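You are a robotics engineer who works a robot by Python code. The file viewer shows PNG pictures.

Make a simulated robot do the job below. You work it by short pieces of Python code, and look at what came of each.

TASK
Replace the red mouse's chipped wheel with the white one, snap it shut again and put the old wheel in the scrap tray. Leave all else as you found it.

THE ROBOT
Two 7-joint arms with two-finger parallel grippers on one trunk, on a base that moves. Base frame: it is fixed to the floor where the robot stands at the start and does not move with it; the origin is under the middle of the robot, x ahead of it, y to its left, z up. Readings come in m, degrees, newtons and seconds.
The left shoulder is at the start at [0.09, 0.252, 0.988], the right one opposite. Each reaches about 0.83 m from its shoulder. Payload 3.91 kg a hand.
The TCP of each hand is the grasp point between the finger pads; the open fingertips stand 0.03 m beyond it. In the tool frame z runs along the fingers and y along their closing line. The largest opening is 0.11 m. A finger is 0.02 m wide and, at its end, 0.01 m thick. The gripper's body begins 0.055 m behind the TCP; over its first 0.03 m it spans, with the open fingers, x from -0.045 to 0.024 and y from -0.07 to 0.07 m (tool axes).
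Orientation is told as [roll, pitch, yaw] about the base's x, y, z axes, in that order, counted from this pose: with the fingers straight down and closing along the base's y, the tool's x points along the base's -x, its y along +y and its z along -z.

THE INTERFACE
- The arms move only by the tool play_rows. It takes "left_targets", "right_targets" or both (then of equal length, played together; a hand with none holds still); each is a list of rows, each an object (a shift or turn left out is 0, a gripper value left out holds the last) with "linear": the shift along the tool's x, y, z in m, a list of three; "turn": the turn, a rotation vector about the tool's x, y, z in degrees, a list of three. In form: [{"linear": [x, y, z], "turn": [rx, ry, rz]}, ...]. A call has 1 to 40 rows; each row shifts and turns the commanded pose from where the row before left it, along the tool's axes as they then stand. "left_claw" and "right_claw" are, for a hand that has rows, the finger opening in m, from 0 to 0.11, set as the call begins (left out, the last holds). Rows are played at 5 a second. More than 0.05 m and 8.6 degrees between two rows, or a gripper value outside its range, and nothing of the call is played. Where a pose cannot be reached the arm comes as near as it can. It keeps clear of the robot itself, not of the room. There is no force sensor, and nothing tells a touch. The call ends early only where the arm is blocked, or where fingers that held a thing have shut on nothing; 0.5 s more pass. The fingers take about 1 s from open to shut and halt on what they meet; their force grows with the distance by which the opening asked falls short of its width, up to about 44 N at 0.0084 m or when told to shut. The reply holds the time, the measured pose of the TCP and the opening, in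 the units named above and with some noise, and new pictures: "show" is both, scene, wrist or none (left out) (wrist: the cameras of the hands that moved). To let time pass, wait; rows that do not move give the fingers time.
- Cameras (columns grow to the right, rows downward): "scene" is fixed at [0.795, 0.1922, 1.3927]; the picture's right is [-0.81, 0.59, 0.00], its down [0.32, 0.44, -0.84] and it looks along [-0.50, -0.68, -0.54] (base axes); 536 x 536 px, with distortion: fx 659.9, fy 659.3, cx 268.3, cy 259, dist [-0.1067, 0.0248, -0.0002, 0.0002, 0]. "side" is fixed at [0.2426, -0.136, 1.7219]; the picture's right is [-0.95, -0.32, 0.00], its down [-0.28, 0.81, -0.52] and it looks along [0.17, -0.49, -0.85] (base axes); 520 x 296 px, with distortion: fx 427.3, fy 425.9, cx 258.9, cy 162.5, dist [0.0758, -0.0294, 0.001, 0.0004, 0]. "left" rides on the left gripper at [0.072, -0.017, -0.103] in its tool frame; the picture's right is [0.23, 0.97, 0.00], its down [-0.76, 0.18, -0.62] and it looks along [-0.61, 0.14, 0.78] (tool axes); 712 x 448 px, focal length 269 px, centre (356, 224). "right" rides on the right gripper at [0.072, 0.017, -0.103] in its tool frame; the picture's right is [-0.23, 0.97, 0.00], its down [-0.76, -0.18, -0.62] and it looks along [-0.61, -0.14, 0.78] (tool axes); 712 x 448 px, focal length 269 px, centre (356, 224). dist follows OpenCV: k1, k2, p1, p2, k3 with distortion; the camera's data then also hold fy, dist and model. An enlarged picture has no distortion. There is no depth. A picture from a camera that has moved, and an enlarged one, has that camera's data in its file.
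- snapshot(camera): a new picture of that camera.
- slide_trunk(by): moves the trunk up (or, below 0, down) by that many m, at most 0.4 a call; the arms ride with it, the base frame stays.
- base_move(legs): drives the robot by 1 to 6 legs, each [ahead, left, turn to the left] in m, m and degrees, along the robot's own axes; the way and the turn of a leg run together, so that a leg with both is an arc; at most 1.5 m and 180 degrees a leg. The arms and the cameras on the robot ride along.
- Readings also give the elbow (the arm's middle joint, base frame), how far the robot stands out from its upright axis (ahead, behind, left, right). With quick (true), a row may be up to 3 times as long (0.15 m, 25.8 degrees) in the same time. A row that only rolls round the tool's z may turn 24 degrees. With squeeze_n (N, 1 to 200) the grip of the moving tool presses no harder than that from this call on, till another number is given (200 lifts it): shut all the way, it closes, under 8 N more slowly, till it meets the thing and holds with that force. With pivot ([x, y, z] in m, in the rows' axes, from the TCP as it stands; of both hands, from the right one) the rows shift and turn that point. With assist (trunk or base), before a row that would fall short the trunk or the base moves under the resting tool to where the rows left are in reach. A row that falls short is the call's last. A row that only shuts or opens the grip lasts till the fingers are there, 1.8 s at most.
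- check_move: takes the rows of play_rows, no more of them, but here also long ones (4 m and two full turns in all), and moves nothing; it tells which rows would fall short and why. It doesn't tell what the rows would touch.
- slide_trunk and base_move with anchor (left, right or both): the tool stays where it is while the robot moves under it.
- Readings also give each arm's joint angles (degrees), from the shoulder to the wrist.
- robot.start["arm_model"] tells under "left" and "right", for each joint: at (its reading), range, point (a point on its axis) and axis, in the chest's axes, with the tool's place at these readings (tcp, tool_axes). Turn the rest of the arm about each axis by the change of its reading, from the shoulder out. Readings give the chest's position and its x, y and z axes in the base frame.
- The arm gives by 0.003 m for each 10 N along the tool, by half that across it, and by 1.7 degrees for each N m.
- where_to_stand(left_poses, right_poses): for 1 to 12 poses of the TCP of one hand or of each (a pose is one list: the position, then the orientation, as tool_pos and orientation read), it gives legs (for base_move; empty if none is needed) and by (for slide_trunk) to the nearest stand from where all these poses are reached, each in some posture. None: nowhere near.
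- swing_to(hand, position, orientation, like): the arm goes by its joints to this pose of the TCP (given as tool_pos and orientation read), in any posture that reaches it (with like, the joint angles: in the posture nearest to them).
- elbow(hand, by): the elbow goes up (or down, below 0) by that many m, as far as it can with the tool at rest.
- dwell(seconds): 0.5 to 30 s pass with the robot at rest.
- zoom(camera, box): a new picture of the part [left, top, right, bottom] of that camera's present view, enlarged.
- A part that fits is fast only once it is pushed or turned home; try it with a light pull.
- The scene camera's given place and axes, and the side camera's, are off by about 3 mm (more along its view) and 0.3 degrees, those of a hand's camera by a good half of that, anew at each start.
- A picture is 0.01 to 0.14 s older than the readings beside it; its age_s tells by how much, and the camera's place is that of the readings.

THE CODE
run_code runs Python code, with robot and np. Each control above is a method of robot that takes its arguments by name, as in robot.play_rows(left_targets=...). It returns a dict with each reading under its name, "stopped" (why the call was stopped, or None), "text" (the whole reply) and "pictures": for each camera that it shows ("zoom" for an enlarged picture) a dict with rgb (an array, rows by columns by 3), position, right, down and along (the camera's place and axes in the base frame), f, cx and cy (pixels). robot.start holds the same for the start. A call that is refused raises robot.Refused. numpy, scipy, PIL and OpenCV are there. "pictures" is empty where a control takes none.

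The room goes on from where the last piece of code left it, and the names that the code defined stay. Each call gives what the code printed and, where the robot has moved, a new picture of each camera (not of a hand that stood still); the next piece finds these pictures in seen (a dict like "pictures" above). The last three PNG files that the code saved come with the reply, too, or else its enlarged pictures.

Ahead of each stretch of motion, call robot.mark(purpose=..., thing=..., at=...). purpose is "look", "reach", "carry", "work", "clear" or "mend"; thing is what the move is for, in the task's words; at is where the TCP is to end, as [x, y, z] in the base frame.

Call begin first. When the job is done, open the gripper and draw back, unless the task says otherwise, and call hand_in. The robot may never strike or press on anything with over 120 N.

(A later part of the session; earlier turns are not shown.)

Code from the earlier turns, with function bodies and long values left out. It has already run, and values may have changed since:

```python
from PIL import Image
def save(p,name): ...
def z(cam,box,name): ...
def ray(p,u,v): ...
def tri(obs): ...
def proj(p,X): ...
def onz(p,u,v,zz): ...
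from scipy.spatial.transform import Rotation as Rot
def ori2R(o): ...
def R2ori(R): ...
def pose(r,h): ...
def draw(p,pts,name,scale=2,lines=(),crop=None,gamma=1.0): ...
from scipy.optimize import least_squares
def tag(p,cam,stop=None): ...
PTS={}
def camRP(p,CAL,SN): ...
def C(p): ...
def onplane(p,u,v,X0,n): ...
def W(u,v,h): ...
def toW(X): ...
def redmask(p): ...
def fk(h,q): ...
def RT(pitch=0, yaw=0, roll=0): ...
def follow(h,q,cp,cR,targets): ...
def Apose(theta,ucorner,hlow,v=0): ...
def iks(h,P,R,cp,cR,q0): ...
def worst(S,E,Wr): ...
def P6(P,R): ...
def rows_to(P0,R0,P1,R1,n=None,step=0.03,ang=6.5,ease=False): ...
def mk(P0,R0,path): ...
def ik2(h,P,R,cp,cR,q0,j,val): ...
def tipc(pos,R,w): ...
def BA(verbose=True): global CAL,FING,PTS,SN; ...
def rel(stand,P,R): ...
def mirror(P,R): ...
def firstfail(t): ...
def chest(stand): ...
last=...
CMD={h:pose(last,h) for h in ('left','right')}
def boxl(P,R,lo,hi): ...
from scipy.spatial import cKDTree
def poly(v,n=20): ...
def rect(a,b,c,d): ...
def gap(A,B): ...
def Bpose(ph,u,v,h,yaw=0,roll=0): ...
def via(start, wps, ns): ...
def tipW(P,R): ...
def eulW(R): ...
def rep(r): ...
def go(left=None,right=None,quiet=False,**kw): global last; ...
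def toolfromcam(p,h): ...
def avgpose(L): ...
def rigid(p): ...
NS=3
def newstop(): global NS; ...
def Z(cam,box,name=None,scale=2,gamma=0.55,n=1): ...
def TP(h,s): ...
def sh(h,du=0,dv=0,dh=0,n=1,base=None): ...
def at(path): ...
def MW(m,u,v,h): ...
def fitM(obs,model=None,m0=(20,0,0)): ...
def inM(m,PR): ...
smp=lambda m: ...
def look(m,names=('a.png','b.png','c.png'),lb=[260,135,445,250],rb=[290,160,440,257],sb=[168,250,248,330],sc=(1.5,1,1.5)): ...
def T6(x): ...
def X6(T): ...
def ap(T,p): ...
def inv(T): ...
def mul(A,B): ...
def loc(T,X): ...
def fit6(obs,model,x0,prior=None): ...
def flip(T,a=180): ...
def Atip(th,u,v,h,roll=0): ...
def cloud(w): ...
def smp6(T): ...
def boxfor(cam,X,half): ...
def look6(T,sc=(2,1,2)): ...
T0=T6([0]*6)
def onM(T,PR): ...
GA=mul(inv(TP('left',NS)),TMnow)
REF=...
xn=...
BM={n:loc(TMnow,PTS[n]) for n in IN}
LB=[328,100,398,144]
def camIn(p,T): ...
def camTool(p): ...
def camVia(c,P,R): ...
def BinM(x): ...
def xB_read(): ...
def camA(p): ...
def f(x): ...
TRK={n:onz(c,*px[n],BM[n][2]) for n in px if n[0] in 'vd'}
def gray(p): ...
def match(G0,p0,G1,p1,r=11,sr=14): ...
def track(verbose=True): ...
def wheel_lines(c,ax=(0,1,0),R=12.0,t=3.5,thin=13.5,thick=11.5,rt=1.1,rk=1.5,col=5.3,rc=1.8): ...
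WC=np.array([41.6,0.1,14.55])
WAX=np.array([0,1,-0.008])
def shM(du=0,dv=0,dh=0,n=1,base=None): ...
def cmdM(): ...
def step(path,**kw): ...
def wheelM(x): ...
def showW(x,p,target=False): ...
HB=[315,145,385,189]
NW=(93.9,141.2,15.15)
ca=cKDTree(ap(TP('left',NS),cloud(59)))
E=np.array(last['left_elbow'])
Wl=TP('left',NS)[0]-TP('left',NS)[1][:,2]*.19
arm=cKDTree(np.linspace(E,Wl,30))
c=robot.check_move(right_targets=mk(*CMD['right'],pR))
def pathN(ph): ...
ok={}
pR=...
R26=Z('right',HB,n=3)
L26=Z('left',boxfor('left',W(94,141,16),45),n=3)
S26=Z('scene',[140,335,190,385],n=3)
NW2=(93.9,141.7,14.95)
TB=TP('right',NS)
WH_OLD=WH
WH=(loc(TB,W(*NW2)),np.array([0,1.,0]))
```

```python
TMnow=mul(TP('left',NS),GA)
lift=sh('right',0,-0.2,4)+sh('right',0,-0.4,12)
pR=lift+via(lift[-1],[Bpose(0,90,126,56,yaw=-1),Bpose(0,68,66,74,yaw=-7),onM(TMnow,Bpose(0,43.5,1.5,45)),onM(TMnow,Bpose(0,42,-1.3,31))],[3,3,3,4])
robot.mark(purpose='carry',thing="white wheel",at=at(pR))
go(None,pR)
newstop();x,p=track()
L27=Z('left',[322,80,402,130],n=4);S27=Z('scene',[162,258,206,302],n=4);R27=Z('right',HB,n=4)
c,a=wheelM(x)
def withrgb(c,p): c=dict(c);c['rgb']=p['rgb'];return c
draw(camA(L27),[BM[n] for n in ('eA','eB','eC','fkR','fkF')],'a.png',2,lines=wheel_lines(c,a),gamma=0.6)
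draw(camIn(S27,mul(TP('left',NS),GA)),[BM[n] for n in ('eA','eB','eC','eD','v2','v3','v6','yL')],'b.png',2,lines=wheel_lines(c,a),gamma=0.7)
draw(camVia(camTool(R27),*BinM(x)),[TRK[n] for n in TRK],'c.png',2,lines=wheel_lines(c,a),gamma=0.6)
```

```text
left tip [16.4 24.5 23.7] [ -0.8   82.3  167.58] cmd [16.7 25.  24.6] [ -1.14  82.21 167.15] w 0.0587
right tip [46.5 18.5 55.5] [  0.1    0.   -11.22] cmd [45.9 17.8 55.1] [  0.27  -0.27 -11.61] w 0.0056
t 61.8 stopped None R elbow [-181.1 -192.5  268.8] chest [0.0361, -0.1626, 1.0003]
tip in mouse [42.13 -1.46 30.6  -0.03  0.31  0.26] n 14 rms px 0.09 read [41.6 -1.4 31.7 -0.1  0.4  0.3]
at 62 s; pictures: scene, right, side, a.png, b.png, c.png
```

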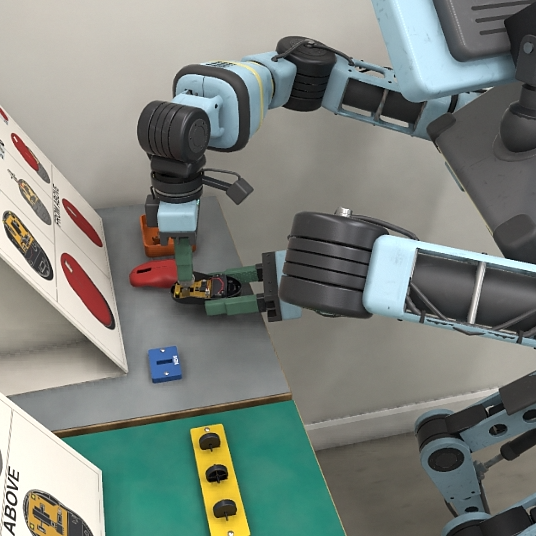

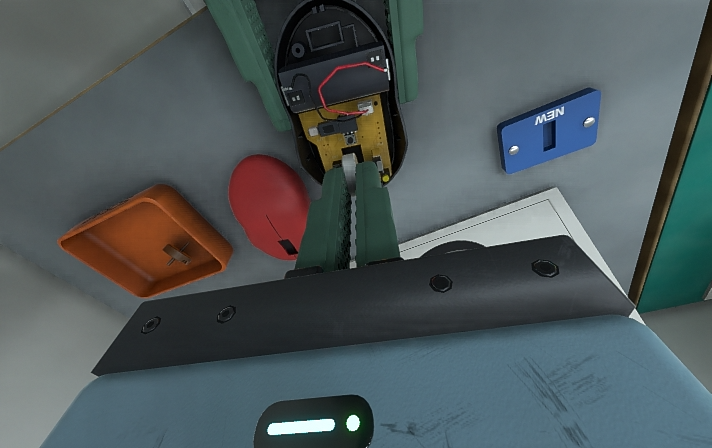

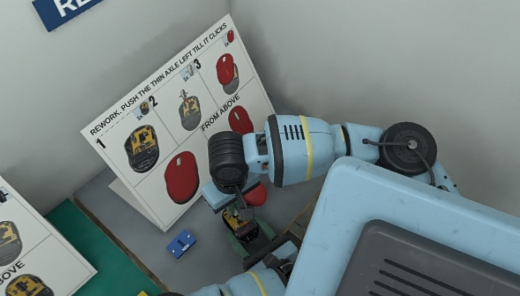

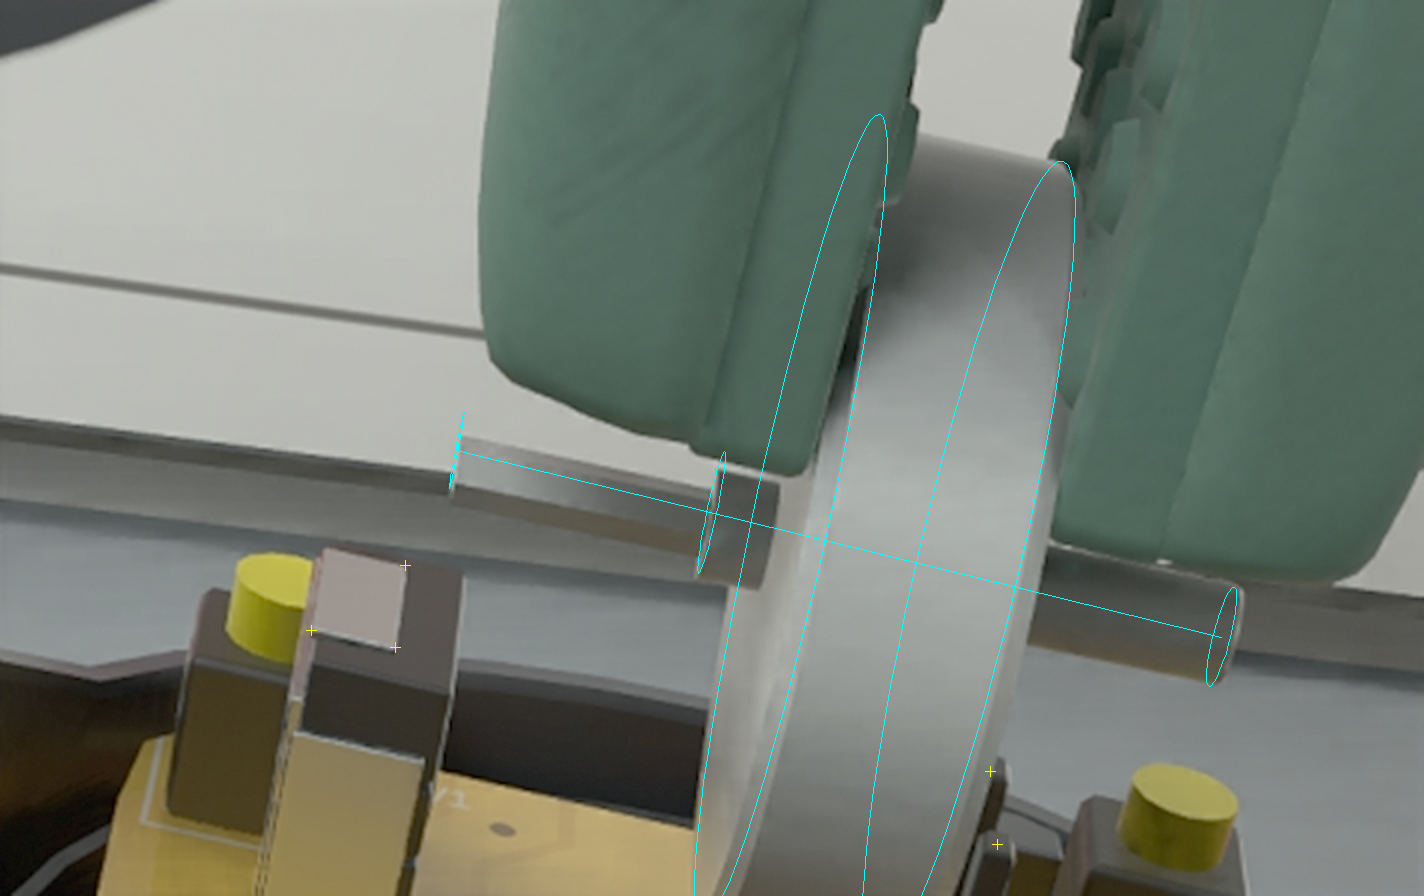

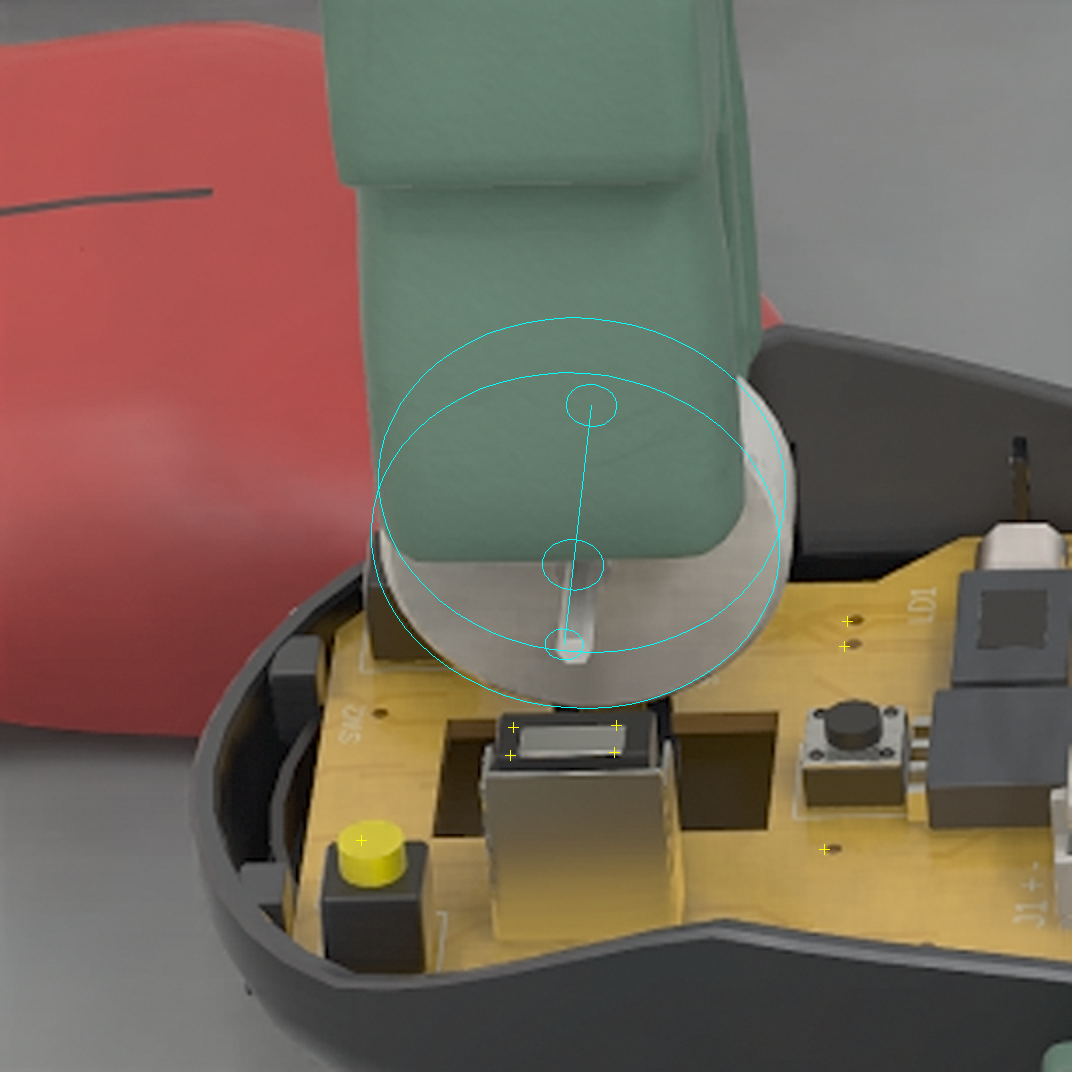

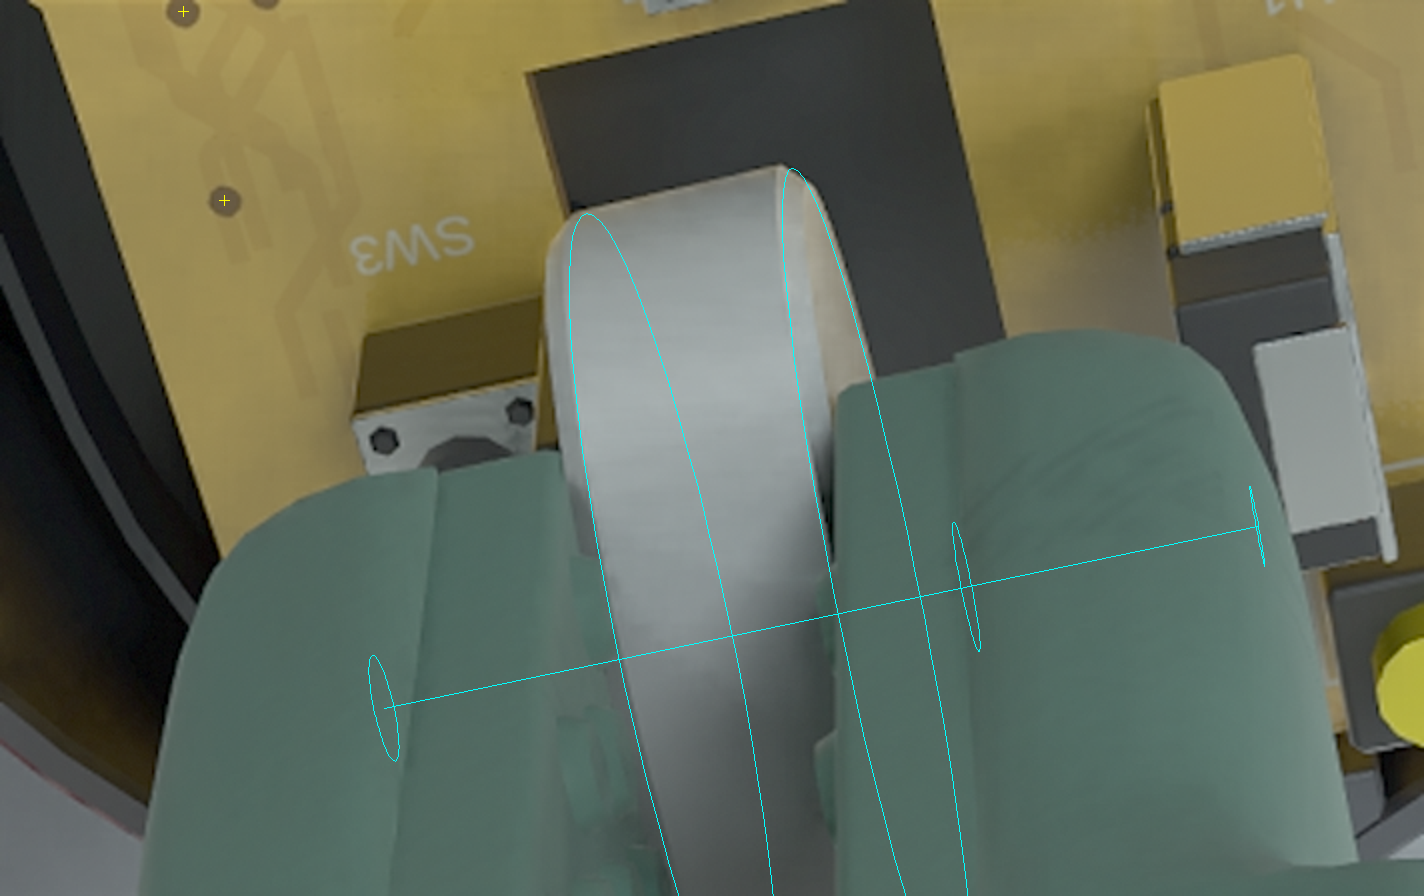

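```python
cA27=camA(L27);cS27=camIn(S27,mul(TP('left',NS),GA));cR27=camVia(camTool(R27),*BinM(x))
off=np.mean([np.array(q)/2-proj(cS27,BM[n]) for n,q in dict(v2=(855,620),v3=(853,644),v6=(833.5,848.5),yL=(371,840)).items()],0);print(off)
c0,a0=wheelM(x)
def f(q):
    c=c0+q[:3];a=a0+[q[3],0,q[4]]
    top=lambda L:(lambda w:w[w[:,1].argmin()])(proj(cR27,L))
    Ls=wheel_lines(c,a,R=11.97)
    return np.r_[proj(cA27,c+a*13.55)-[228,232.3],proj(cA27,c+a*5.55)-[354.5,260],proj(cA27,c-a*11.5)-[614.5,317.5],proj(cS27,c+a*13.55)+off-[287.5,325],
      (top(Ls[0])-[391.5,82.5])*[.5,1],(top(Ls[1])-[290,106])*[.5,1],q[3]/0.01]
s=least_squares(f,np.zeros(5));print(s.x.round(3),s.fun.round(1))
c=c0+s.x[:3];a=a0+[s.x[3],0,s.x[4]];a/=np.linalg.norm(a)
P_,R_=BinM(x);WH=(R_.T@(c-P_),R_.T@a);print(WH,c-WC,a)
def aim(x,offs,n=3,rot=True):
    c,a=wheelM(x);Q=Rot.from_rotvec(np.cross(a,WAX) if rot else np.zeros(3)).as_matrix()
    P_,R_=BinM(x);P1=WC+offs+Q@(P_-c);R1=Q@R_
    goal=mul(CMD['right'],(R_.T@(P1-P_)/1000,R_.T@R1))
    return rows_to(*CMD['right'],*goal,n=n)
p_=aim(x,np.array([0,-3.55,5.0]))
robot.mark(purpose='carry',thing="white wheel",at=at(p_))
print(cmdM())
x,p=step(p_);print(wheelM(x)[1]);L=showW(x,p)
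```

```text
[ 4.30151239 -0.6999317 ]
[-0.122 -0.157 -0.085  0.004 -0.024] [ 0.6  0.4 -1.   0.1 -0.3 -0.2 -0.3 -1.1  0.1  0.1 -0.5 -0.1  0.4]
(array([ 0.66205499, -0.2066076 , 34.97543882]), array([-0.00411476,  0.99969432,  0.02437905])) [-0.15951679 -1.77366184 10.08321003] [-0.00062916  0.99969093 -0.02485243]
[42.  -1.3 31. ]
cmd [42.18 -3.18 25.92] is [42.35 -3.41 25.79  1.11  0.29  0.35] err [ 0.18 -0.23 -0.13] w 0.0056 q [140.5, 16.9, -97.7, 77.8, 104.6, -88.5, 59.8] L [16.2 24.2 23.5] chest 1.0003
[-0.00202849  0.99998525 -0.00503835]
wheel off seat [ 0.06 -3.6   5.27]
at 63 s; pictures: scene, right, side, a.png, b.png
```

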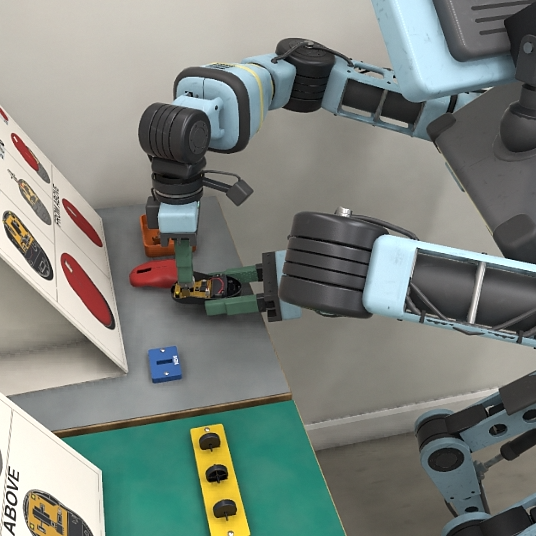

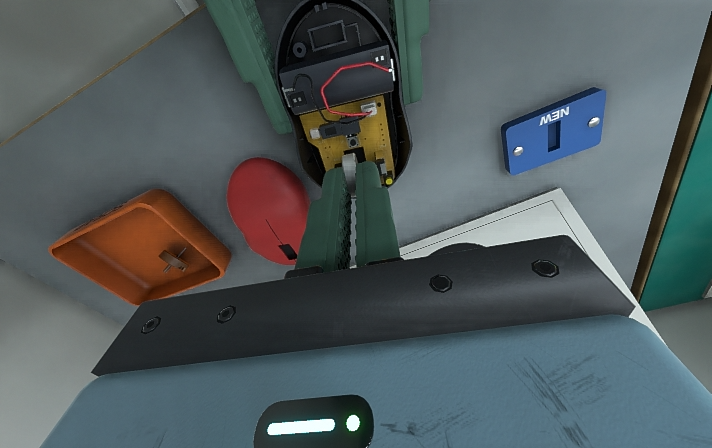

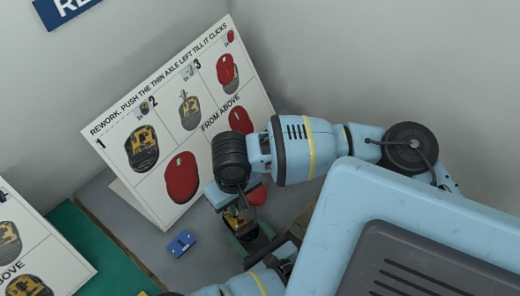

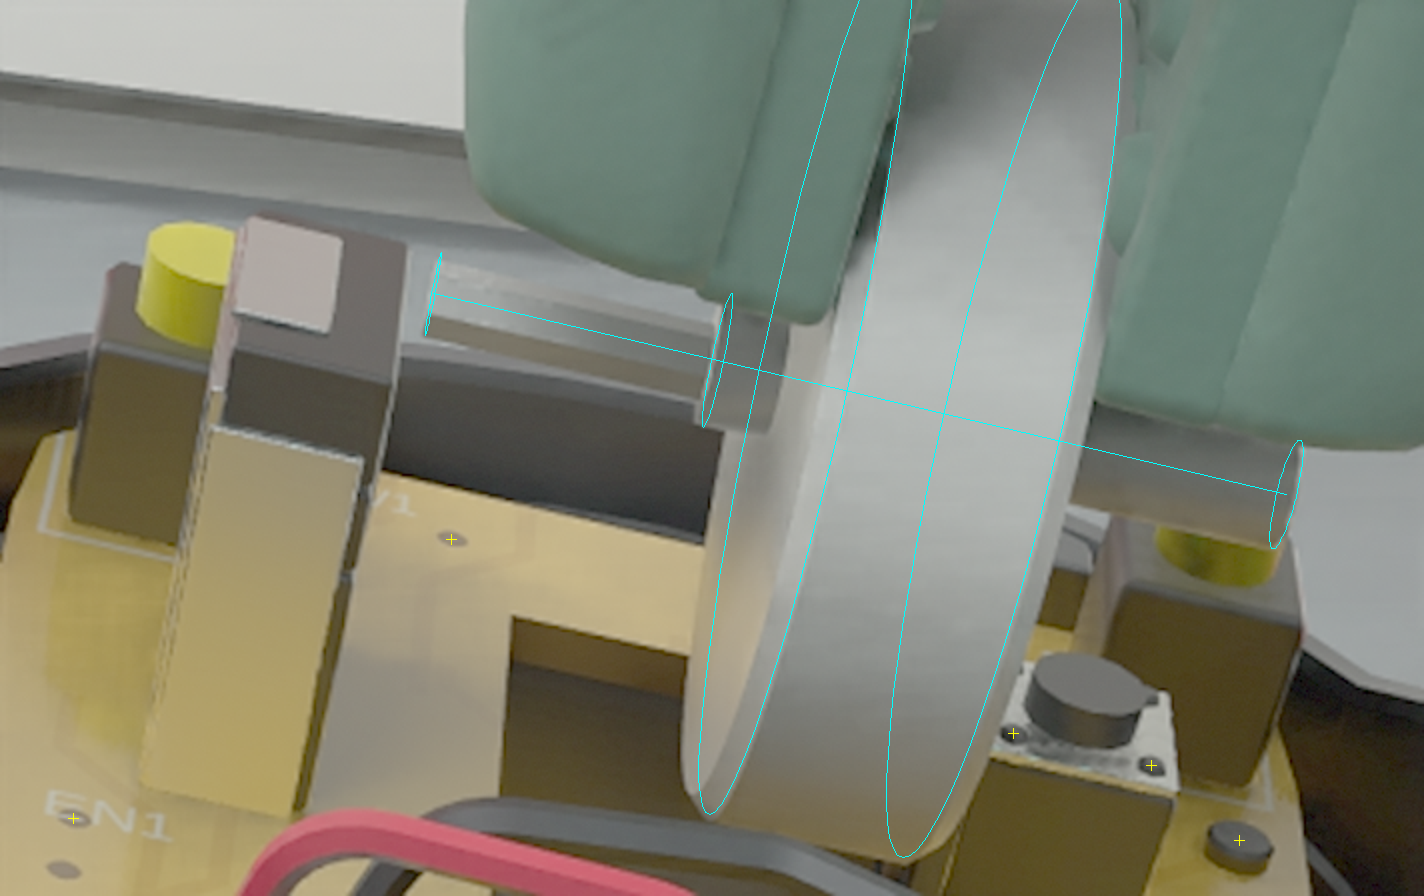

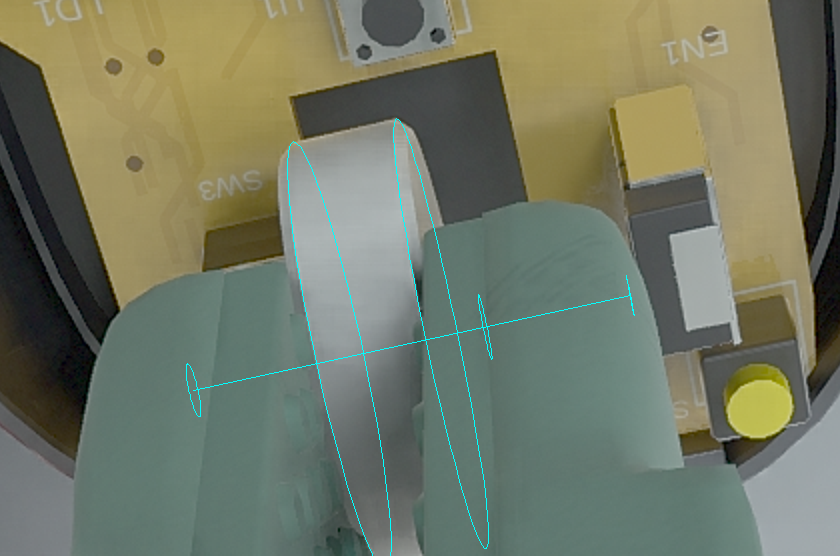

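```python
p_=aim(x,np.array([0,-3.35,0.05]),n=4,rot=False)
robot.mark(purpose='carry',thing="white wheel",at=at(p_))
x,p=step(p_);print(wheelM(x)[1]);L=showW(x,p,target=True)
```

```text
cmd [42.14 -2.93 20.7 ] is [42.34 -3.43 20.56  1.02  0.2   0.29] err [ 0.19 -0.49 -0.14] w 0.0056 q [140.1, 16.8, -97.8, 78.0, 104.2, -88.1, 60.0] L [16.4 24.5 23.5] chest 1.0003
[-0.00093026  0.99997743 -0.00665462]
wheel off seat [ 0.05 -3.63  0.04]
at 64 s; pictures: scene, right, side, a.png, b.png
```

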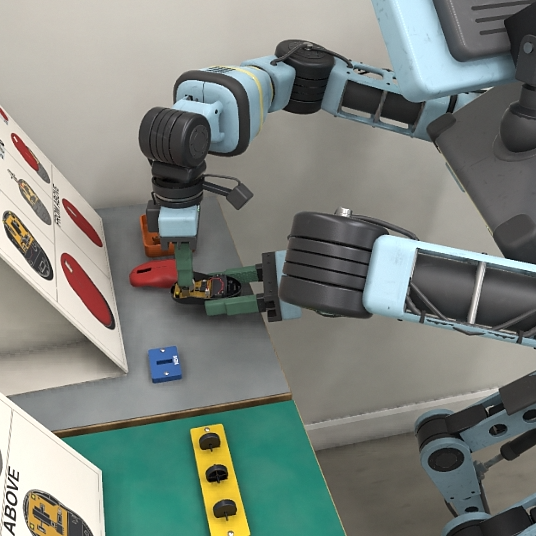

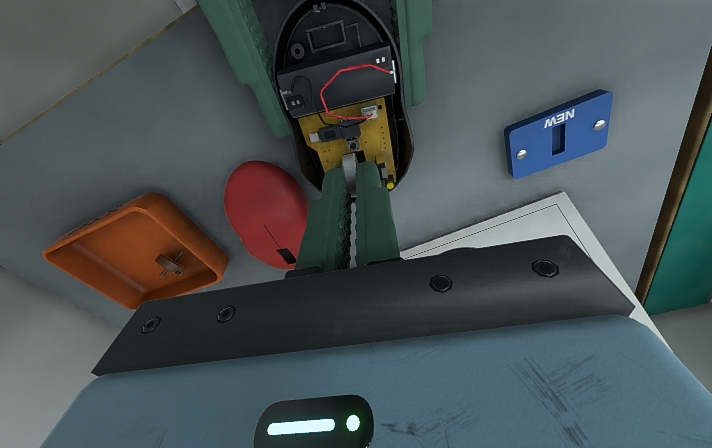

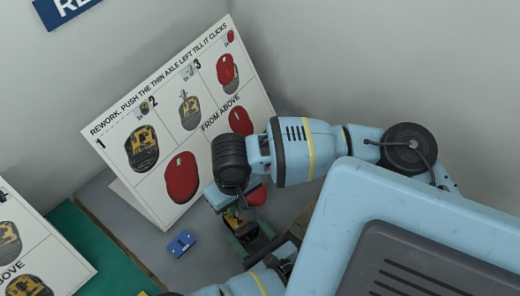

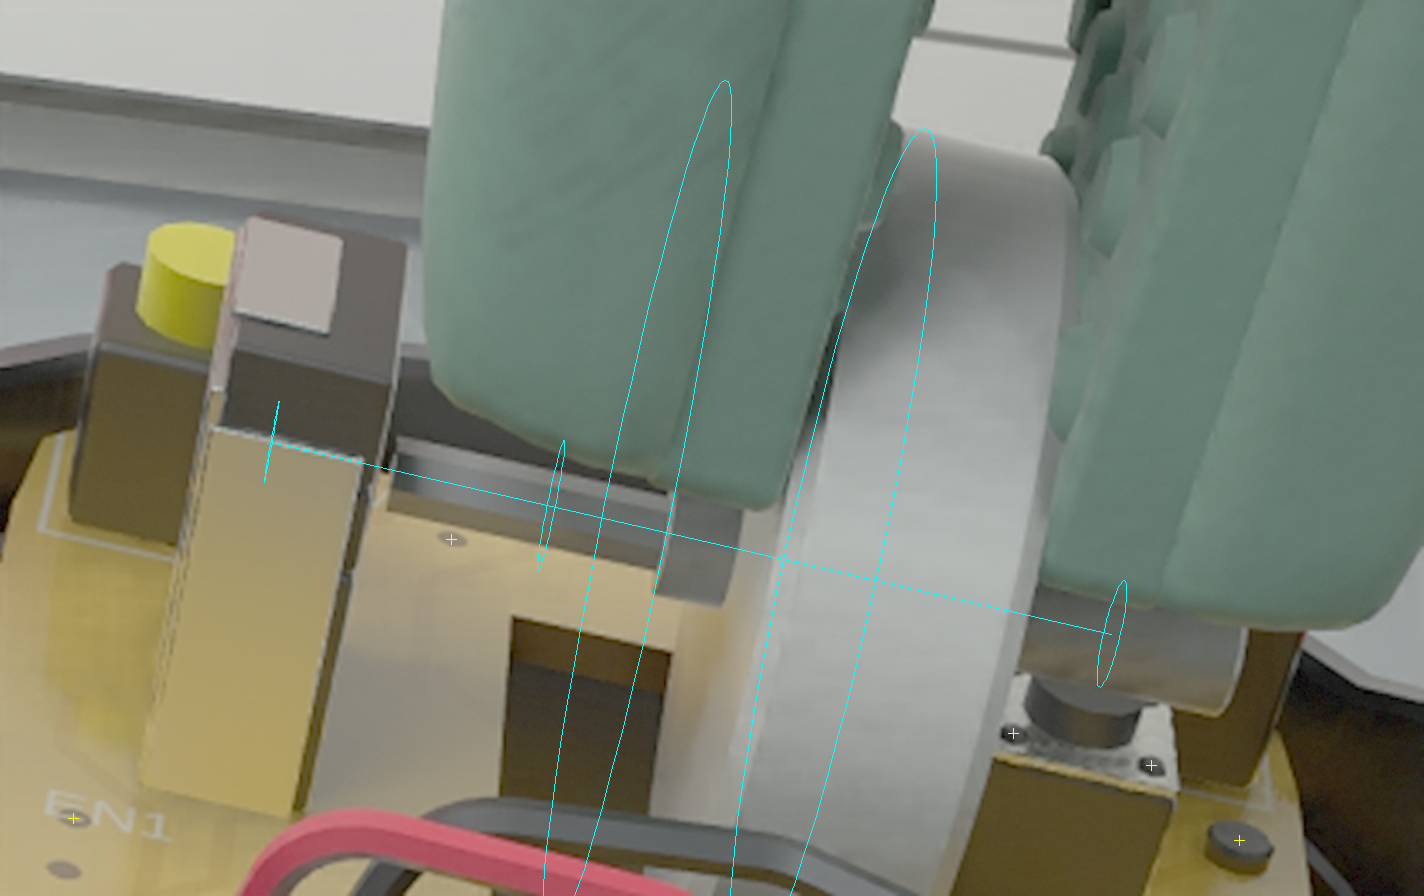

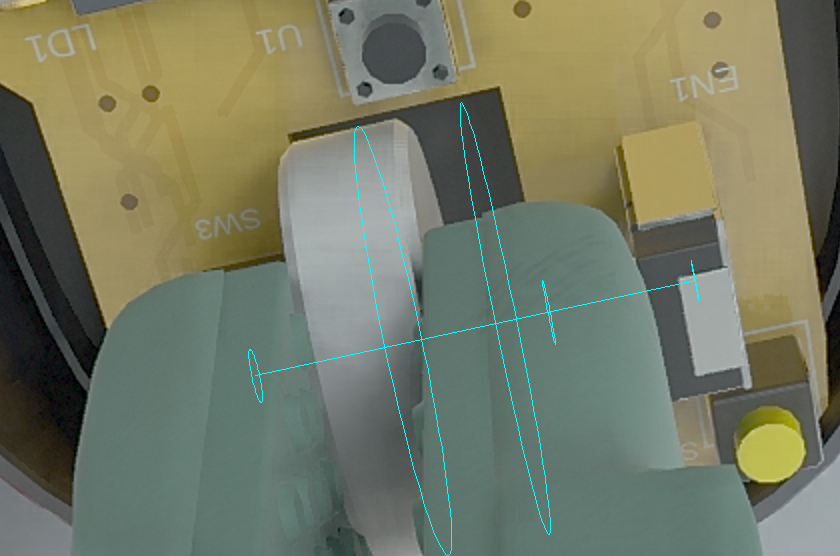

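```python
p_=shM(-0.05,4.4,0.0,n=5)
robot.mark(purpose='work',thing="white wheel",at=at(p_))
x,p=step(p_);print(wheelM(x)[1]);L=showW(x,p,target=True)
```

```text
cmd [42.09  1.47 20.7 ] is [42.22  0.25 20.64  0.92  0.29  0.  ] err [ 0.13 -1.21 -0.06] w 0.0056 q [140.0, 16.0, -97.7, 77.3, 104.2, -88.3, 60.1] L [16.5 26.  24.3] chest 1.0003
[ 0.00403208  0.99995739 -0.00830444]
wheel off seat [-0.07  0.04  0.11]
at 65 s; pictures: scene, right, side, a.png, b.png
```

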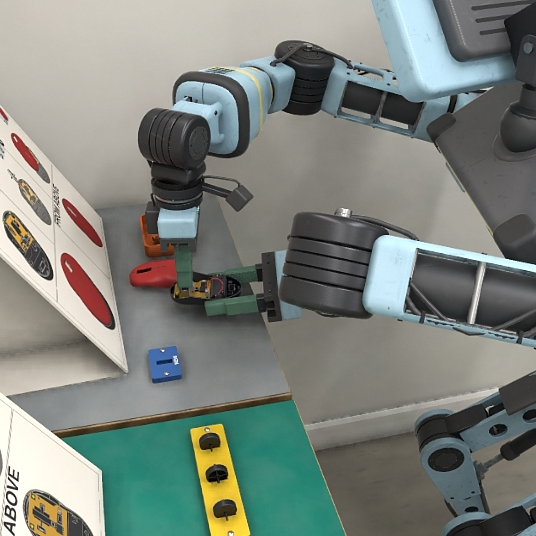

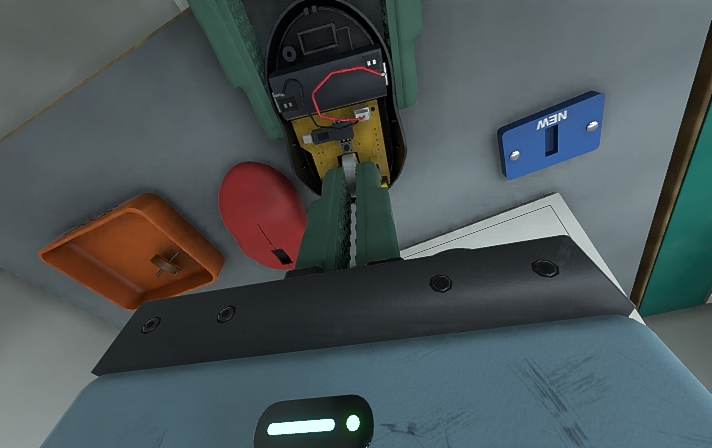

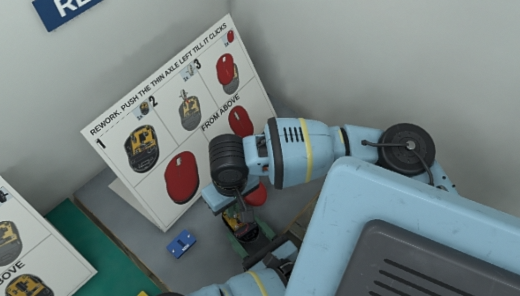

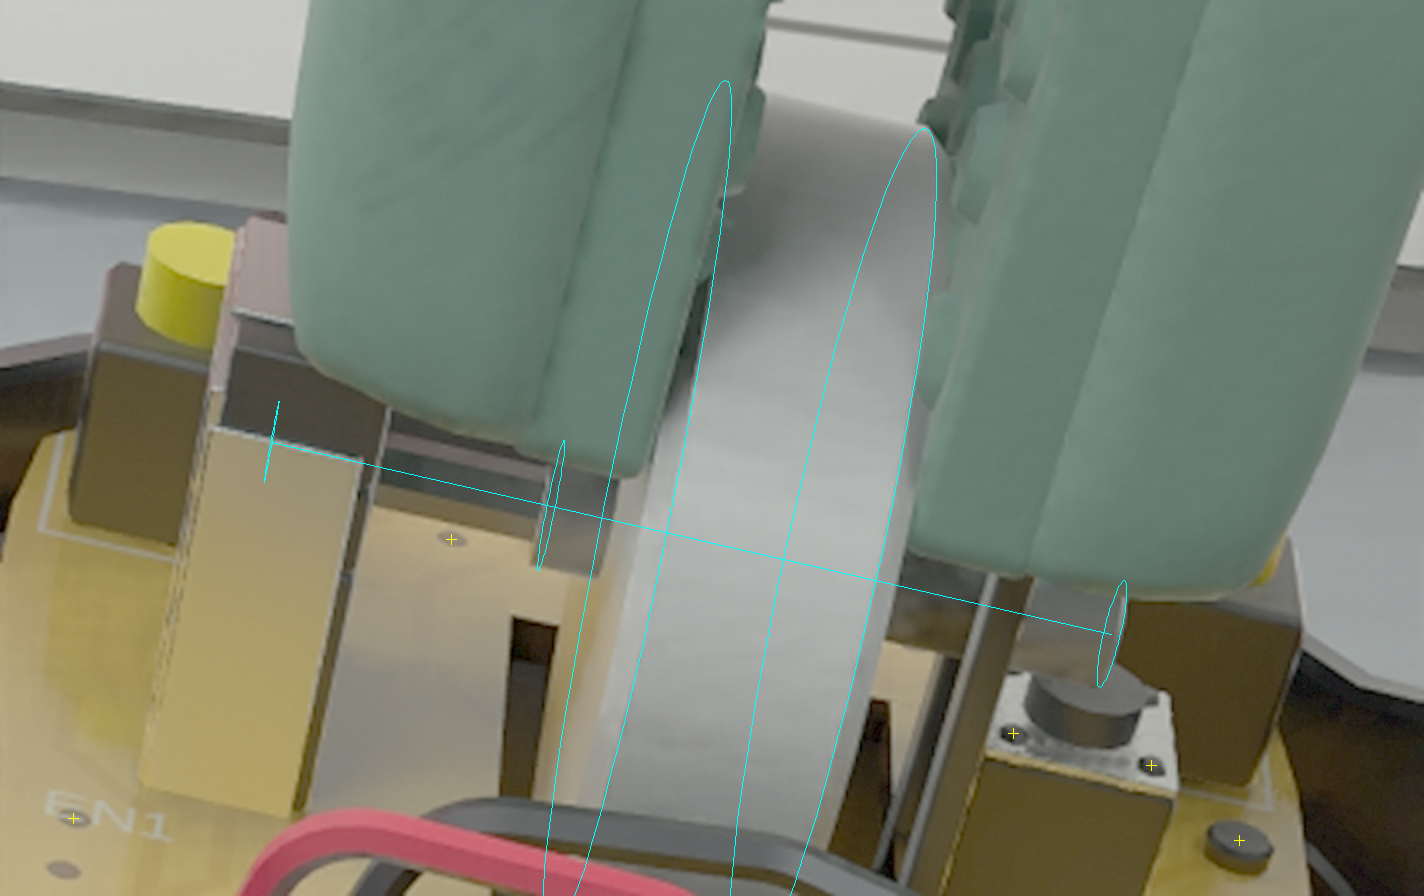

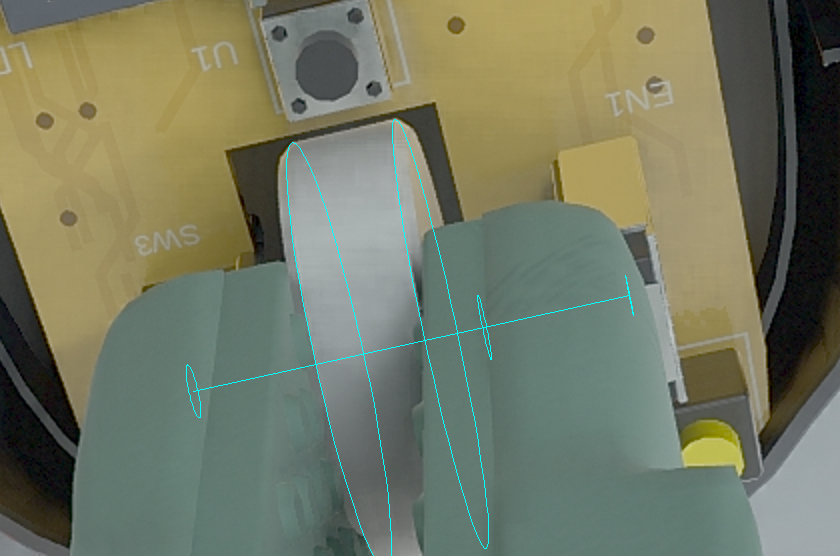

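```python
p_=shM(0,1.8,0,n=2)
robot.mark(purpose='work',thing="white wheel",at=at(p_))
x,p=step(p_+[p_[-1]]);print('pressed',(wheelM(x)[0]-WC).round(2));Lp=Z('left',LB,n=3)
p_=shM(0,-3.5,0,n=3)
robot.mark(purpose='work',thing="white wheel",at=at(p_))
x,p=step(p_);L=showW(x,p,target=True)
draw(camA(Lp),[BM[n] for n in ('peg','via','v4','sw1','sw2')],'c.png',2,lines=wheel_lines(WC,WAX),gamma=0.45,crop=(100,170,650,400))
```

```text
cmd [42.09  3.27 20.7 ] is [39.26  0.25 20.45  0.85  0.23 -0.23] err [-2.83 -3.02 -0.25] w 0.0056 q [140.0, 15.8, -97.7, 77.1, 104.1, -88.4, 60.2] L [16.7 26.6 24.1] chest 1.0003
pressed [-3.02  0.04 -0.07]
cmd [42.09 -0.23 20.7 ] is [42.21  0.21 20.63  1.09  0.22  0.22] err [ 0.12  0.44 -0.07] w 0.0056 q [139.9, 16.3, -97.6, 77.6, 104.1, -88.2, 60.2] L [16.3 25.5 23.9] chest 1.0003
wheel off seat [-0.07  0.02  0.11]
at 67 s; pictures: scene, side, a.png, b.png, c.png
```

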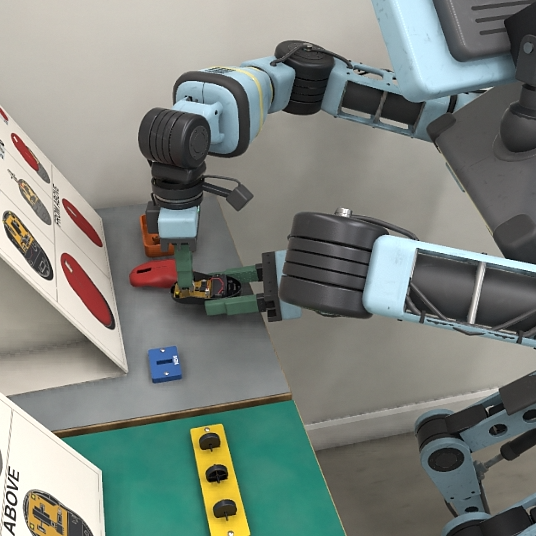

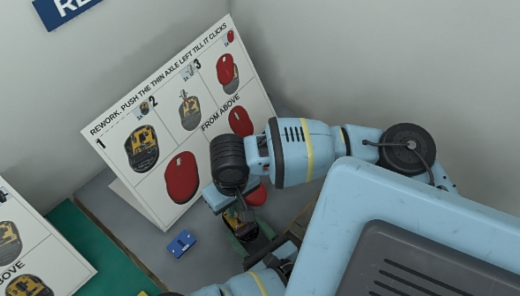

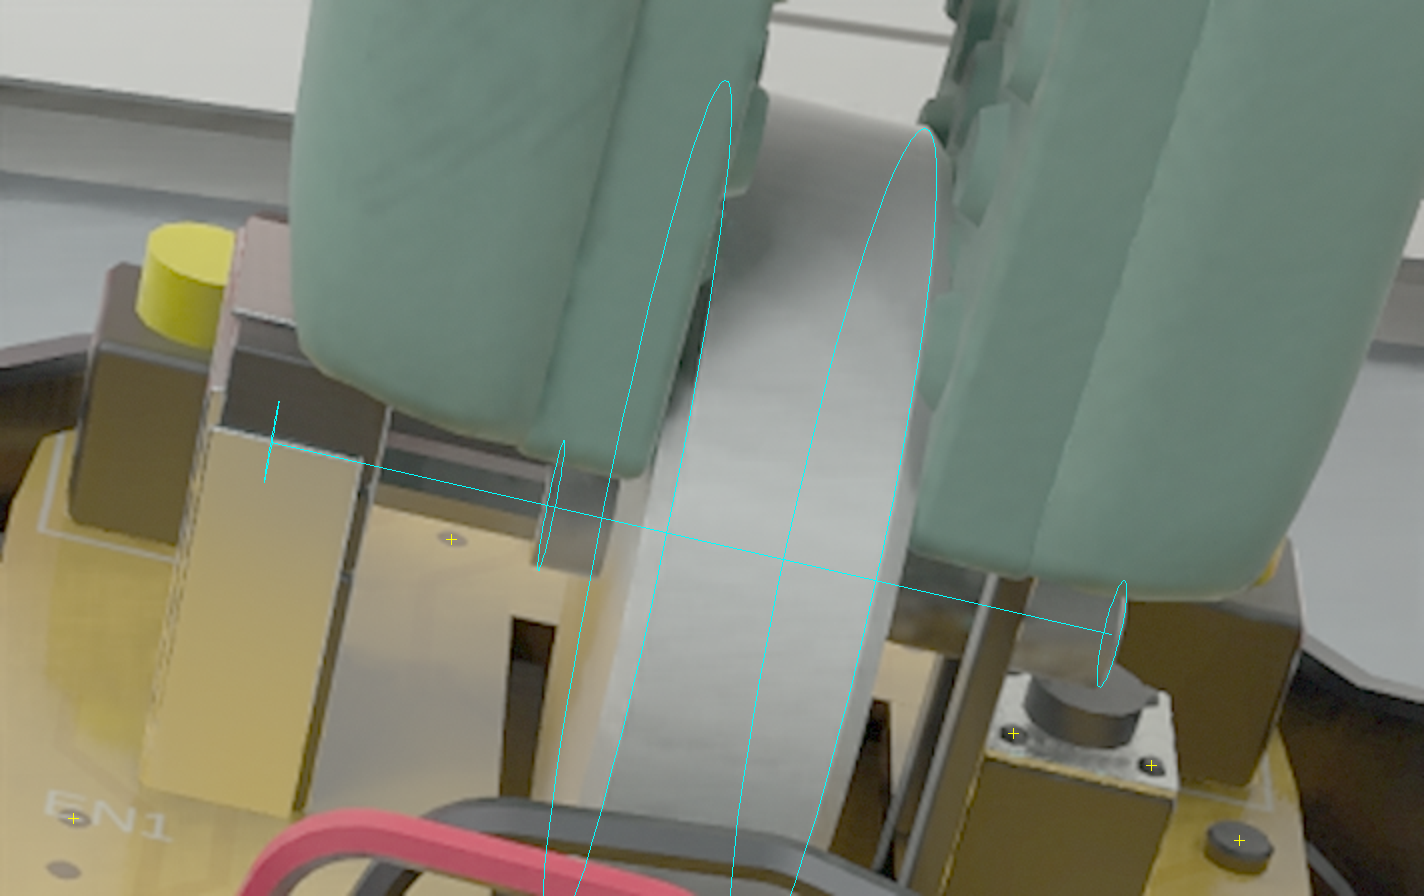

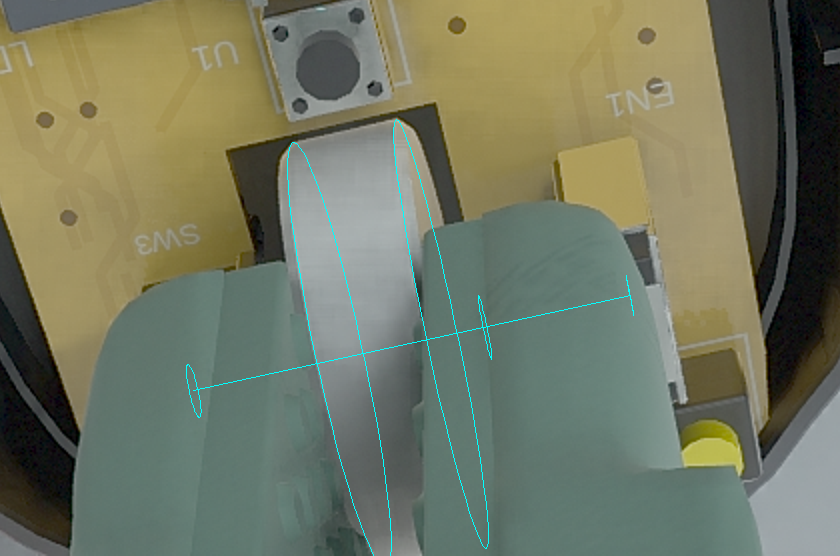

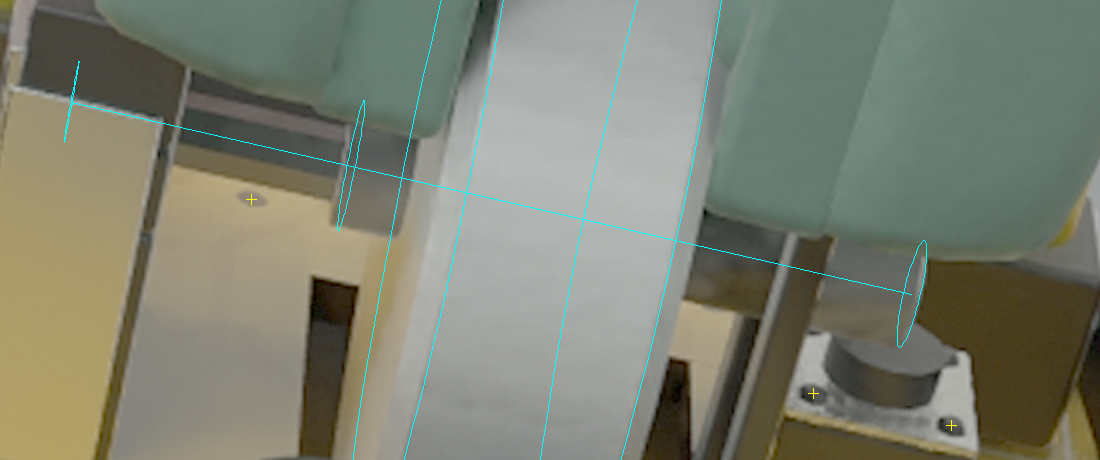

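```python
p_=shM(0,0.6,0)
robot.mark(purpose='clear',thing="white wheel",at=at(shM(0,0.6,14)))
go(None,p_+p_+shM(0,0.6,5)+shM(0,0.6,13),right_claw=0.018,squeeze_n=200,quiet=True)
newstop();Lw=Z('left',LB,n=3);draw(camA(Lw),[BM[n] for n in ('peg','via','v4','sw1','sw2')],'a.png',1.5,lines=wheel_lines(WC,WAX),gamma=0.5)
TS=T6(xn)
g=onM(TS,Bpose(0,4.5,0,18.0));print(tipW(*g),eulW(g[1]))
pR=via(CMD['right'],[Bpose(0,50,0,68,yaw=-11.6),onM(TS,Bpose(0,4,3,52)),g],[2,4,5])
robot.mark(purpose='reach',thing="red mouse's shell",at=at(pR))
go(None,pR,right_claw=0.070)
newstop();Rs=Z('right',[305,187,425,263],n=3)
Image.fromarray((255*(np.hstack([REF['Rslot']['rgb'],Rs['rgb']])/255)**.7).astype(np.uint8)).save('b.png')
Rin=Z('right',[475,48,630,146],'c.png',1.5,0.6,n=2)
```

```text
[ 64.9 -61.6   7.1] [ -0.1   -2.05 -11.62]
left tip [16.4 25.9 23.9] [ -0.9   82.1  167.58] cmd [16.7 25.  24.6] [ -1.14  82.21 167.15] w 0.0587
right tip [ 65.5 -62.7   7. ] [ -0.1   -2.   -11.42] cmd [ 64.9 -61.6   7.1] [ -0.1   -2.05 -11.62] w 0.0697
t 70.5 stopped None R elbow [-193.2 -240.4  240.3] chest [0.0361, -0.1626, 1.0002]
at 71 s; pictures: scene, right, side, a.png, b.png, c.png
```

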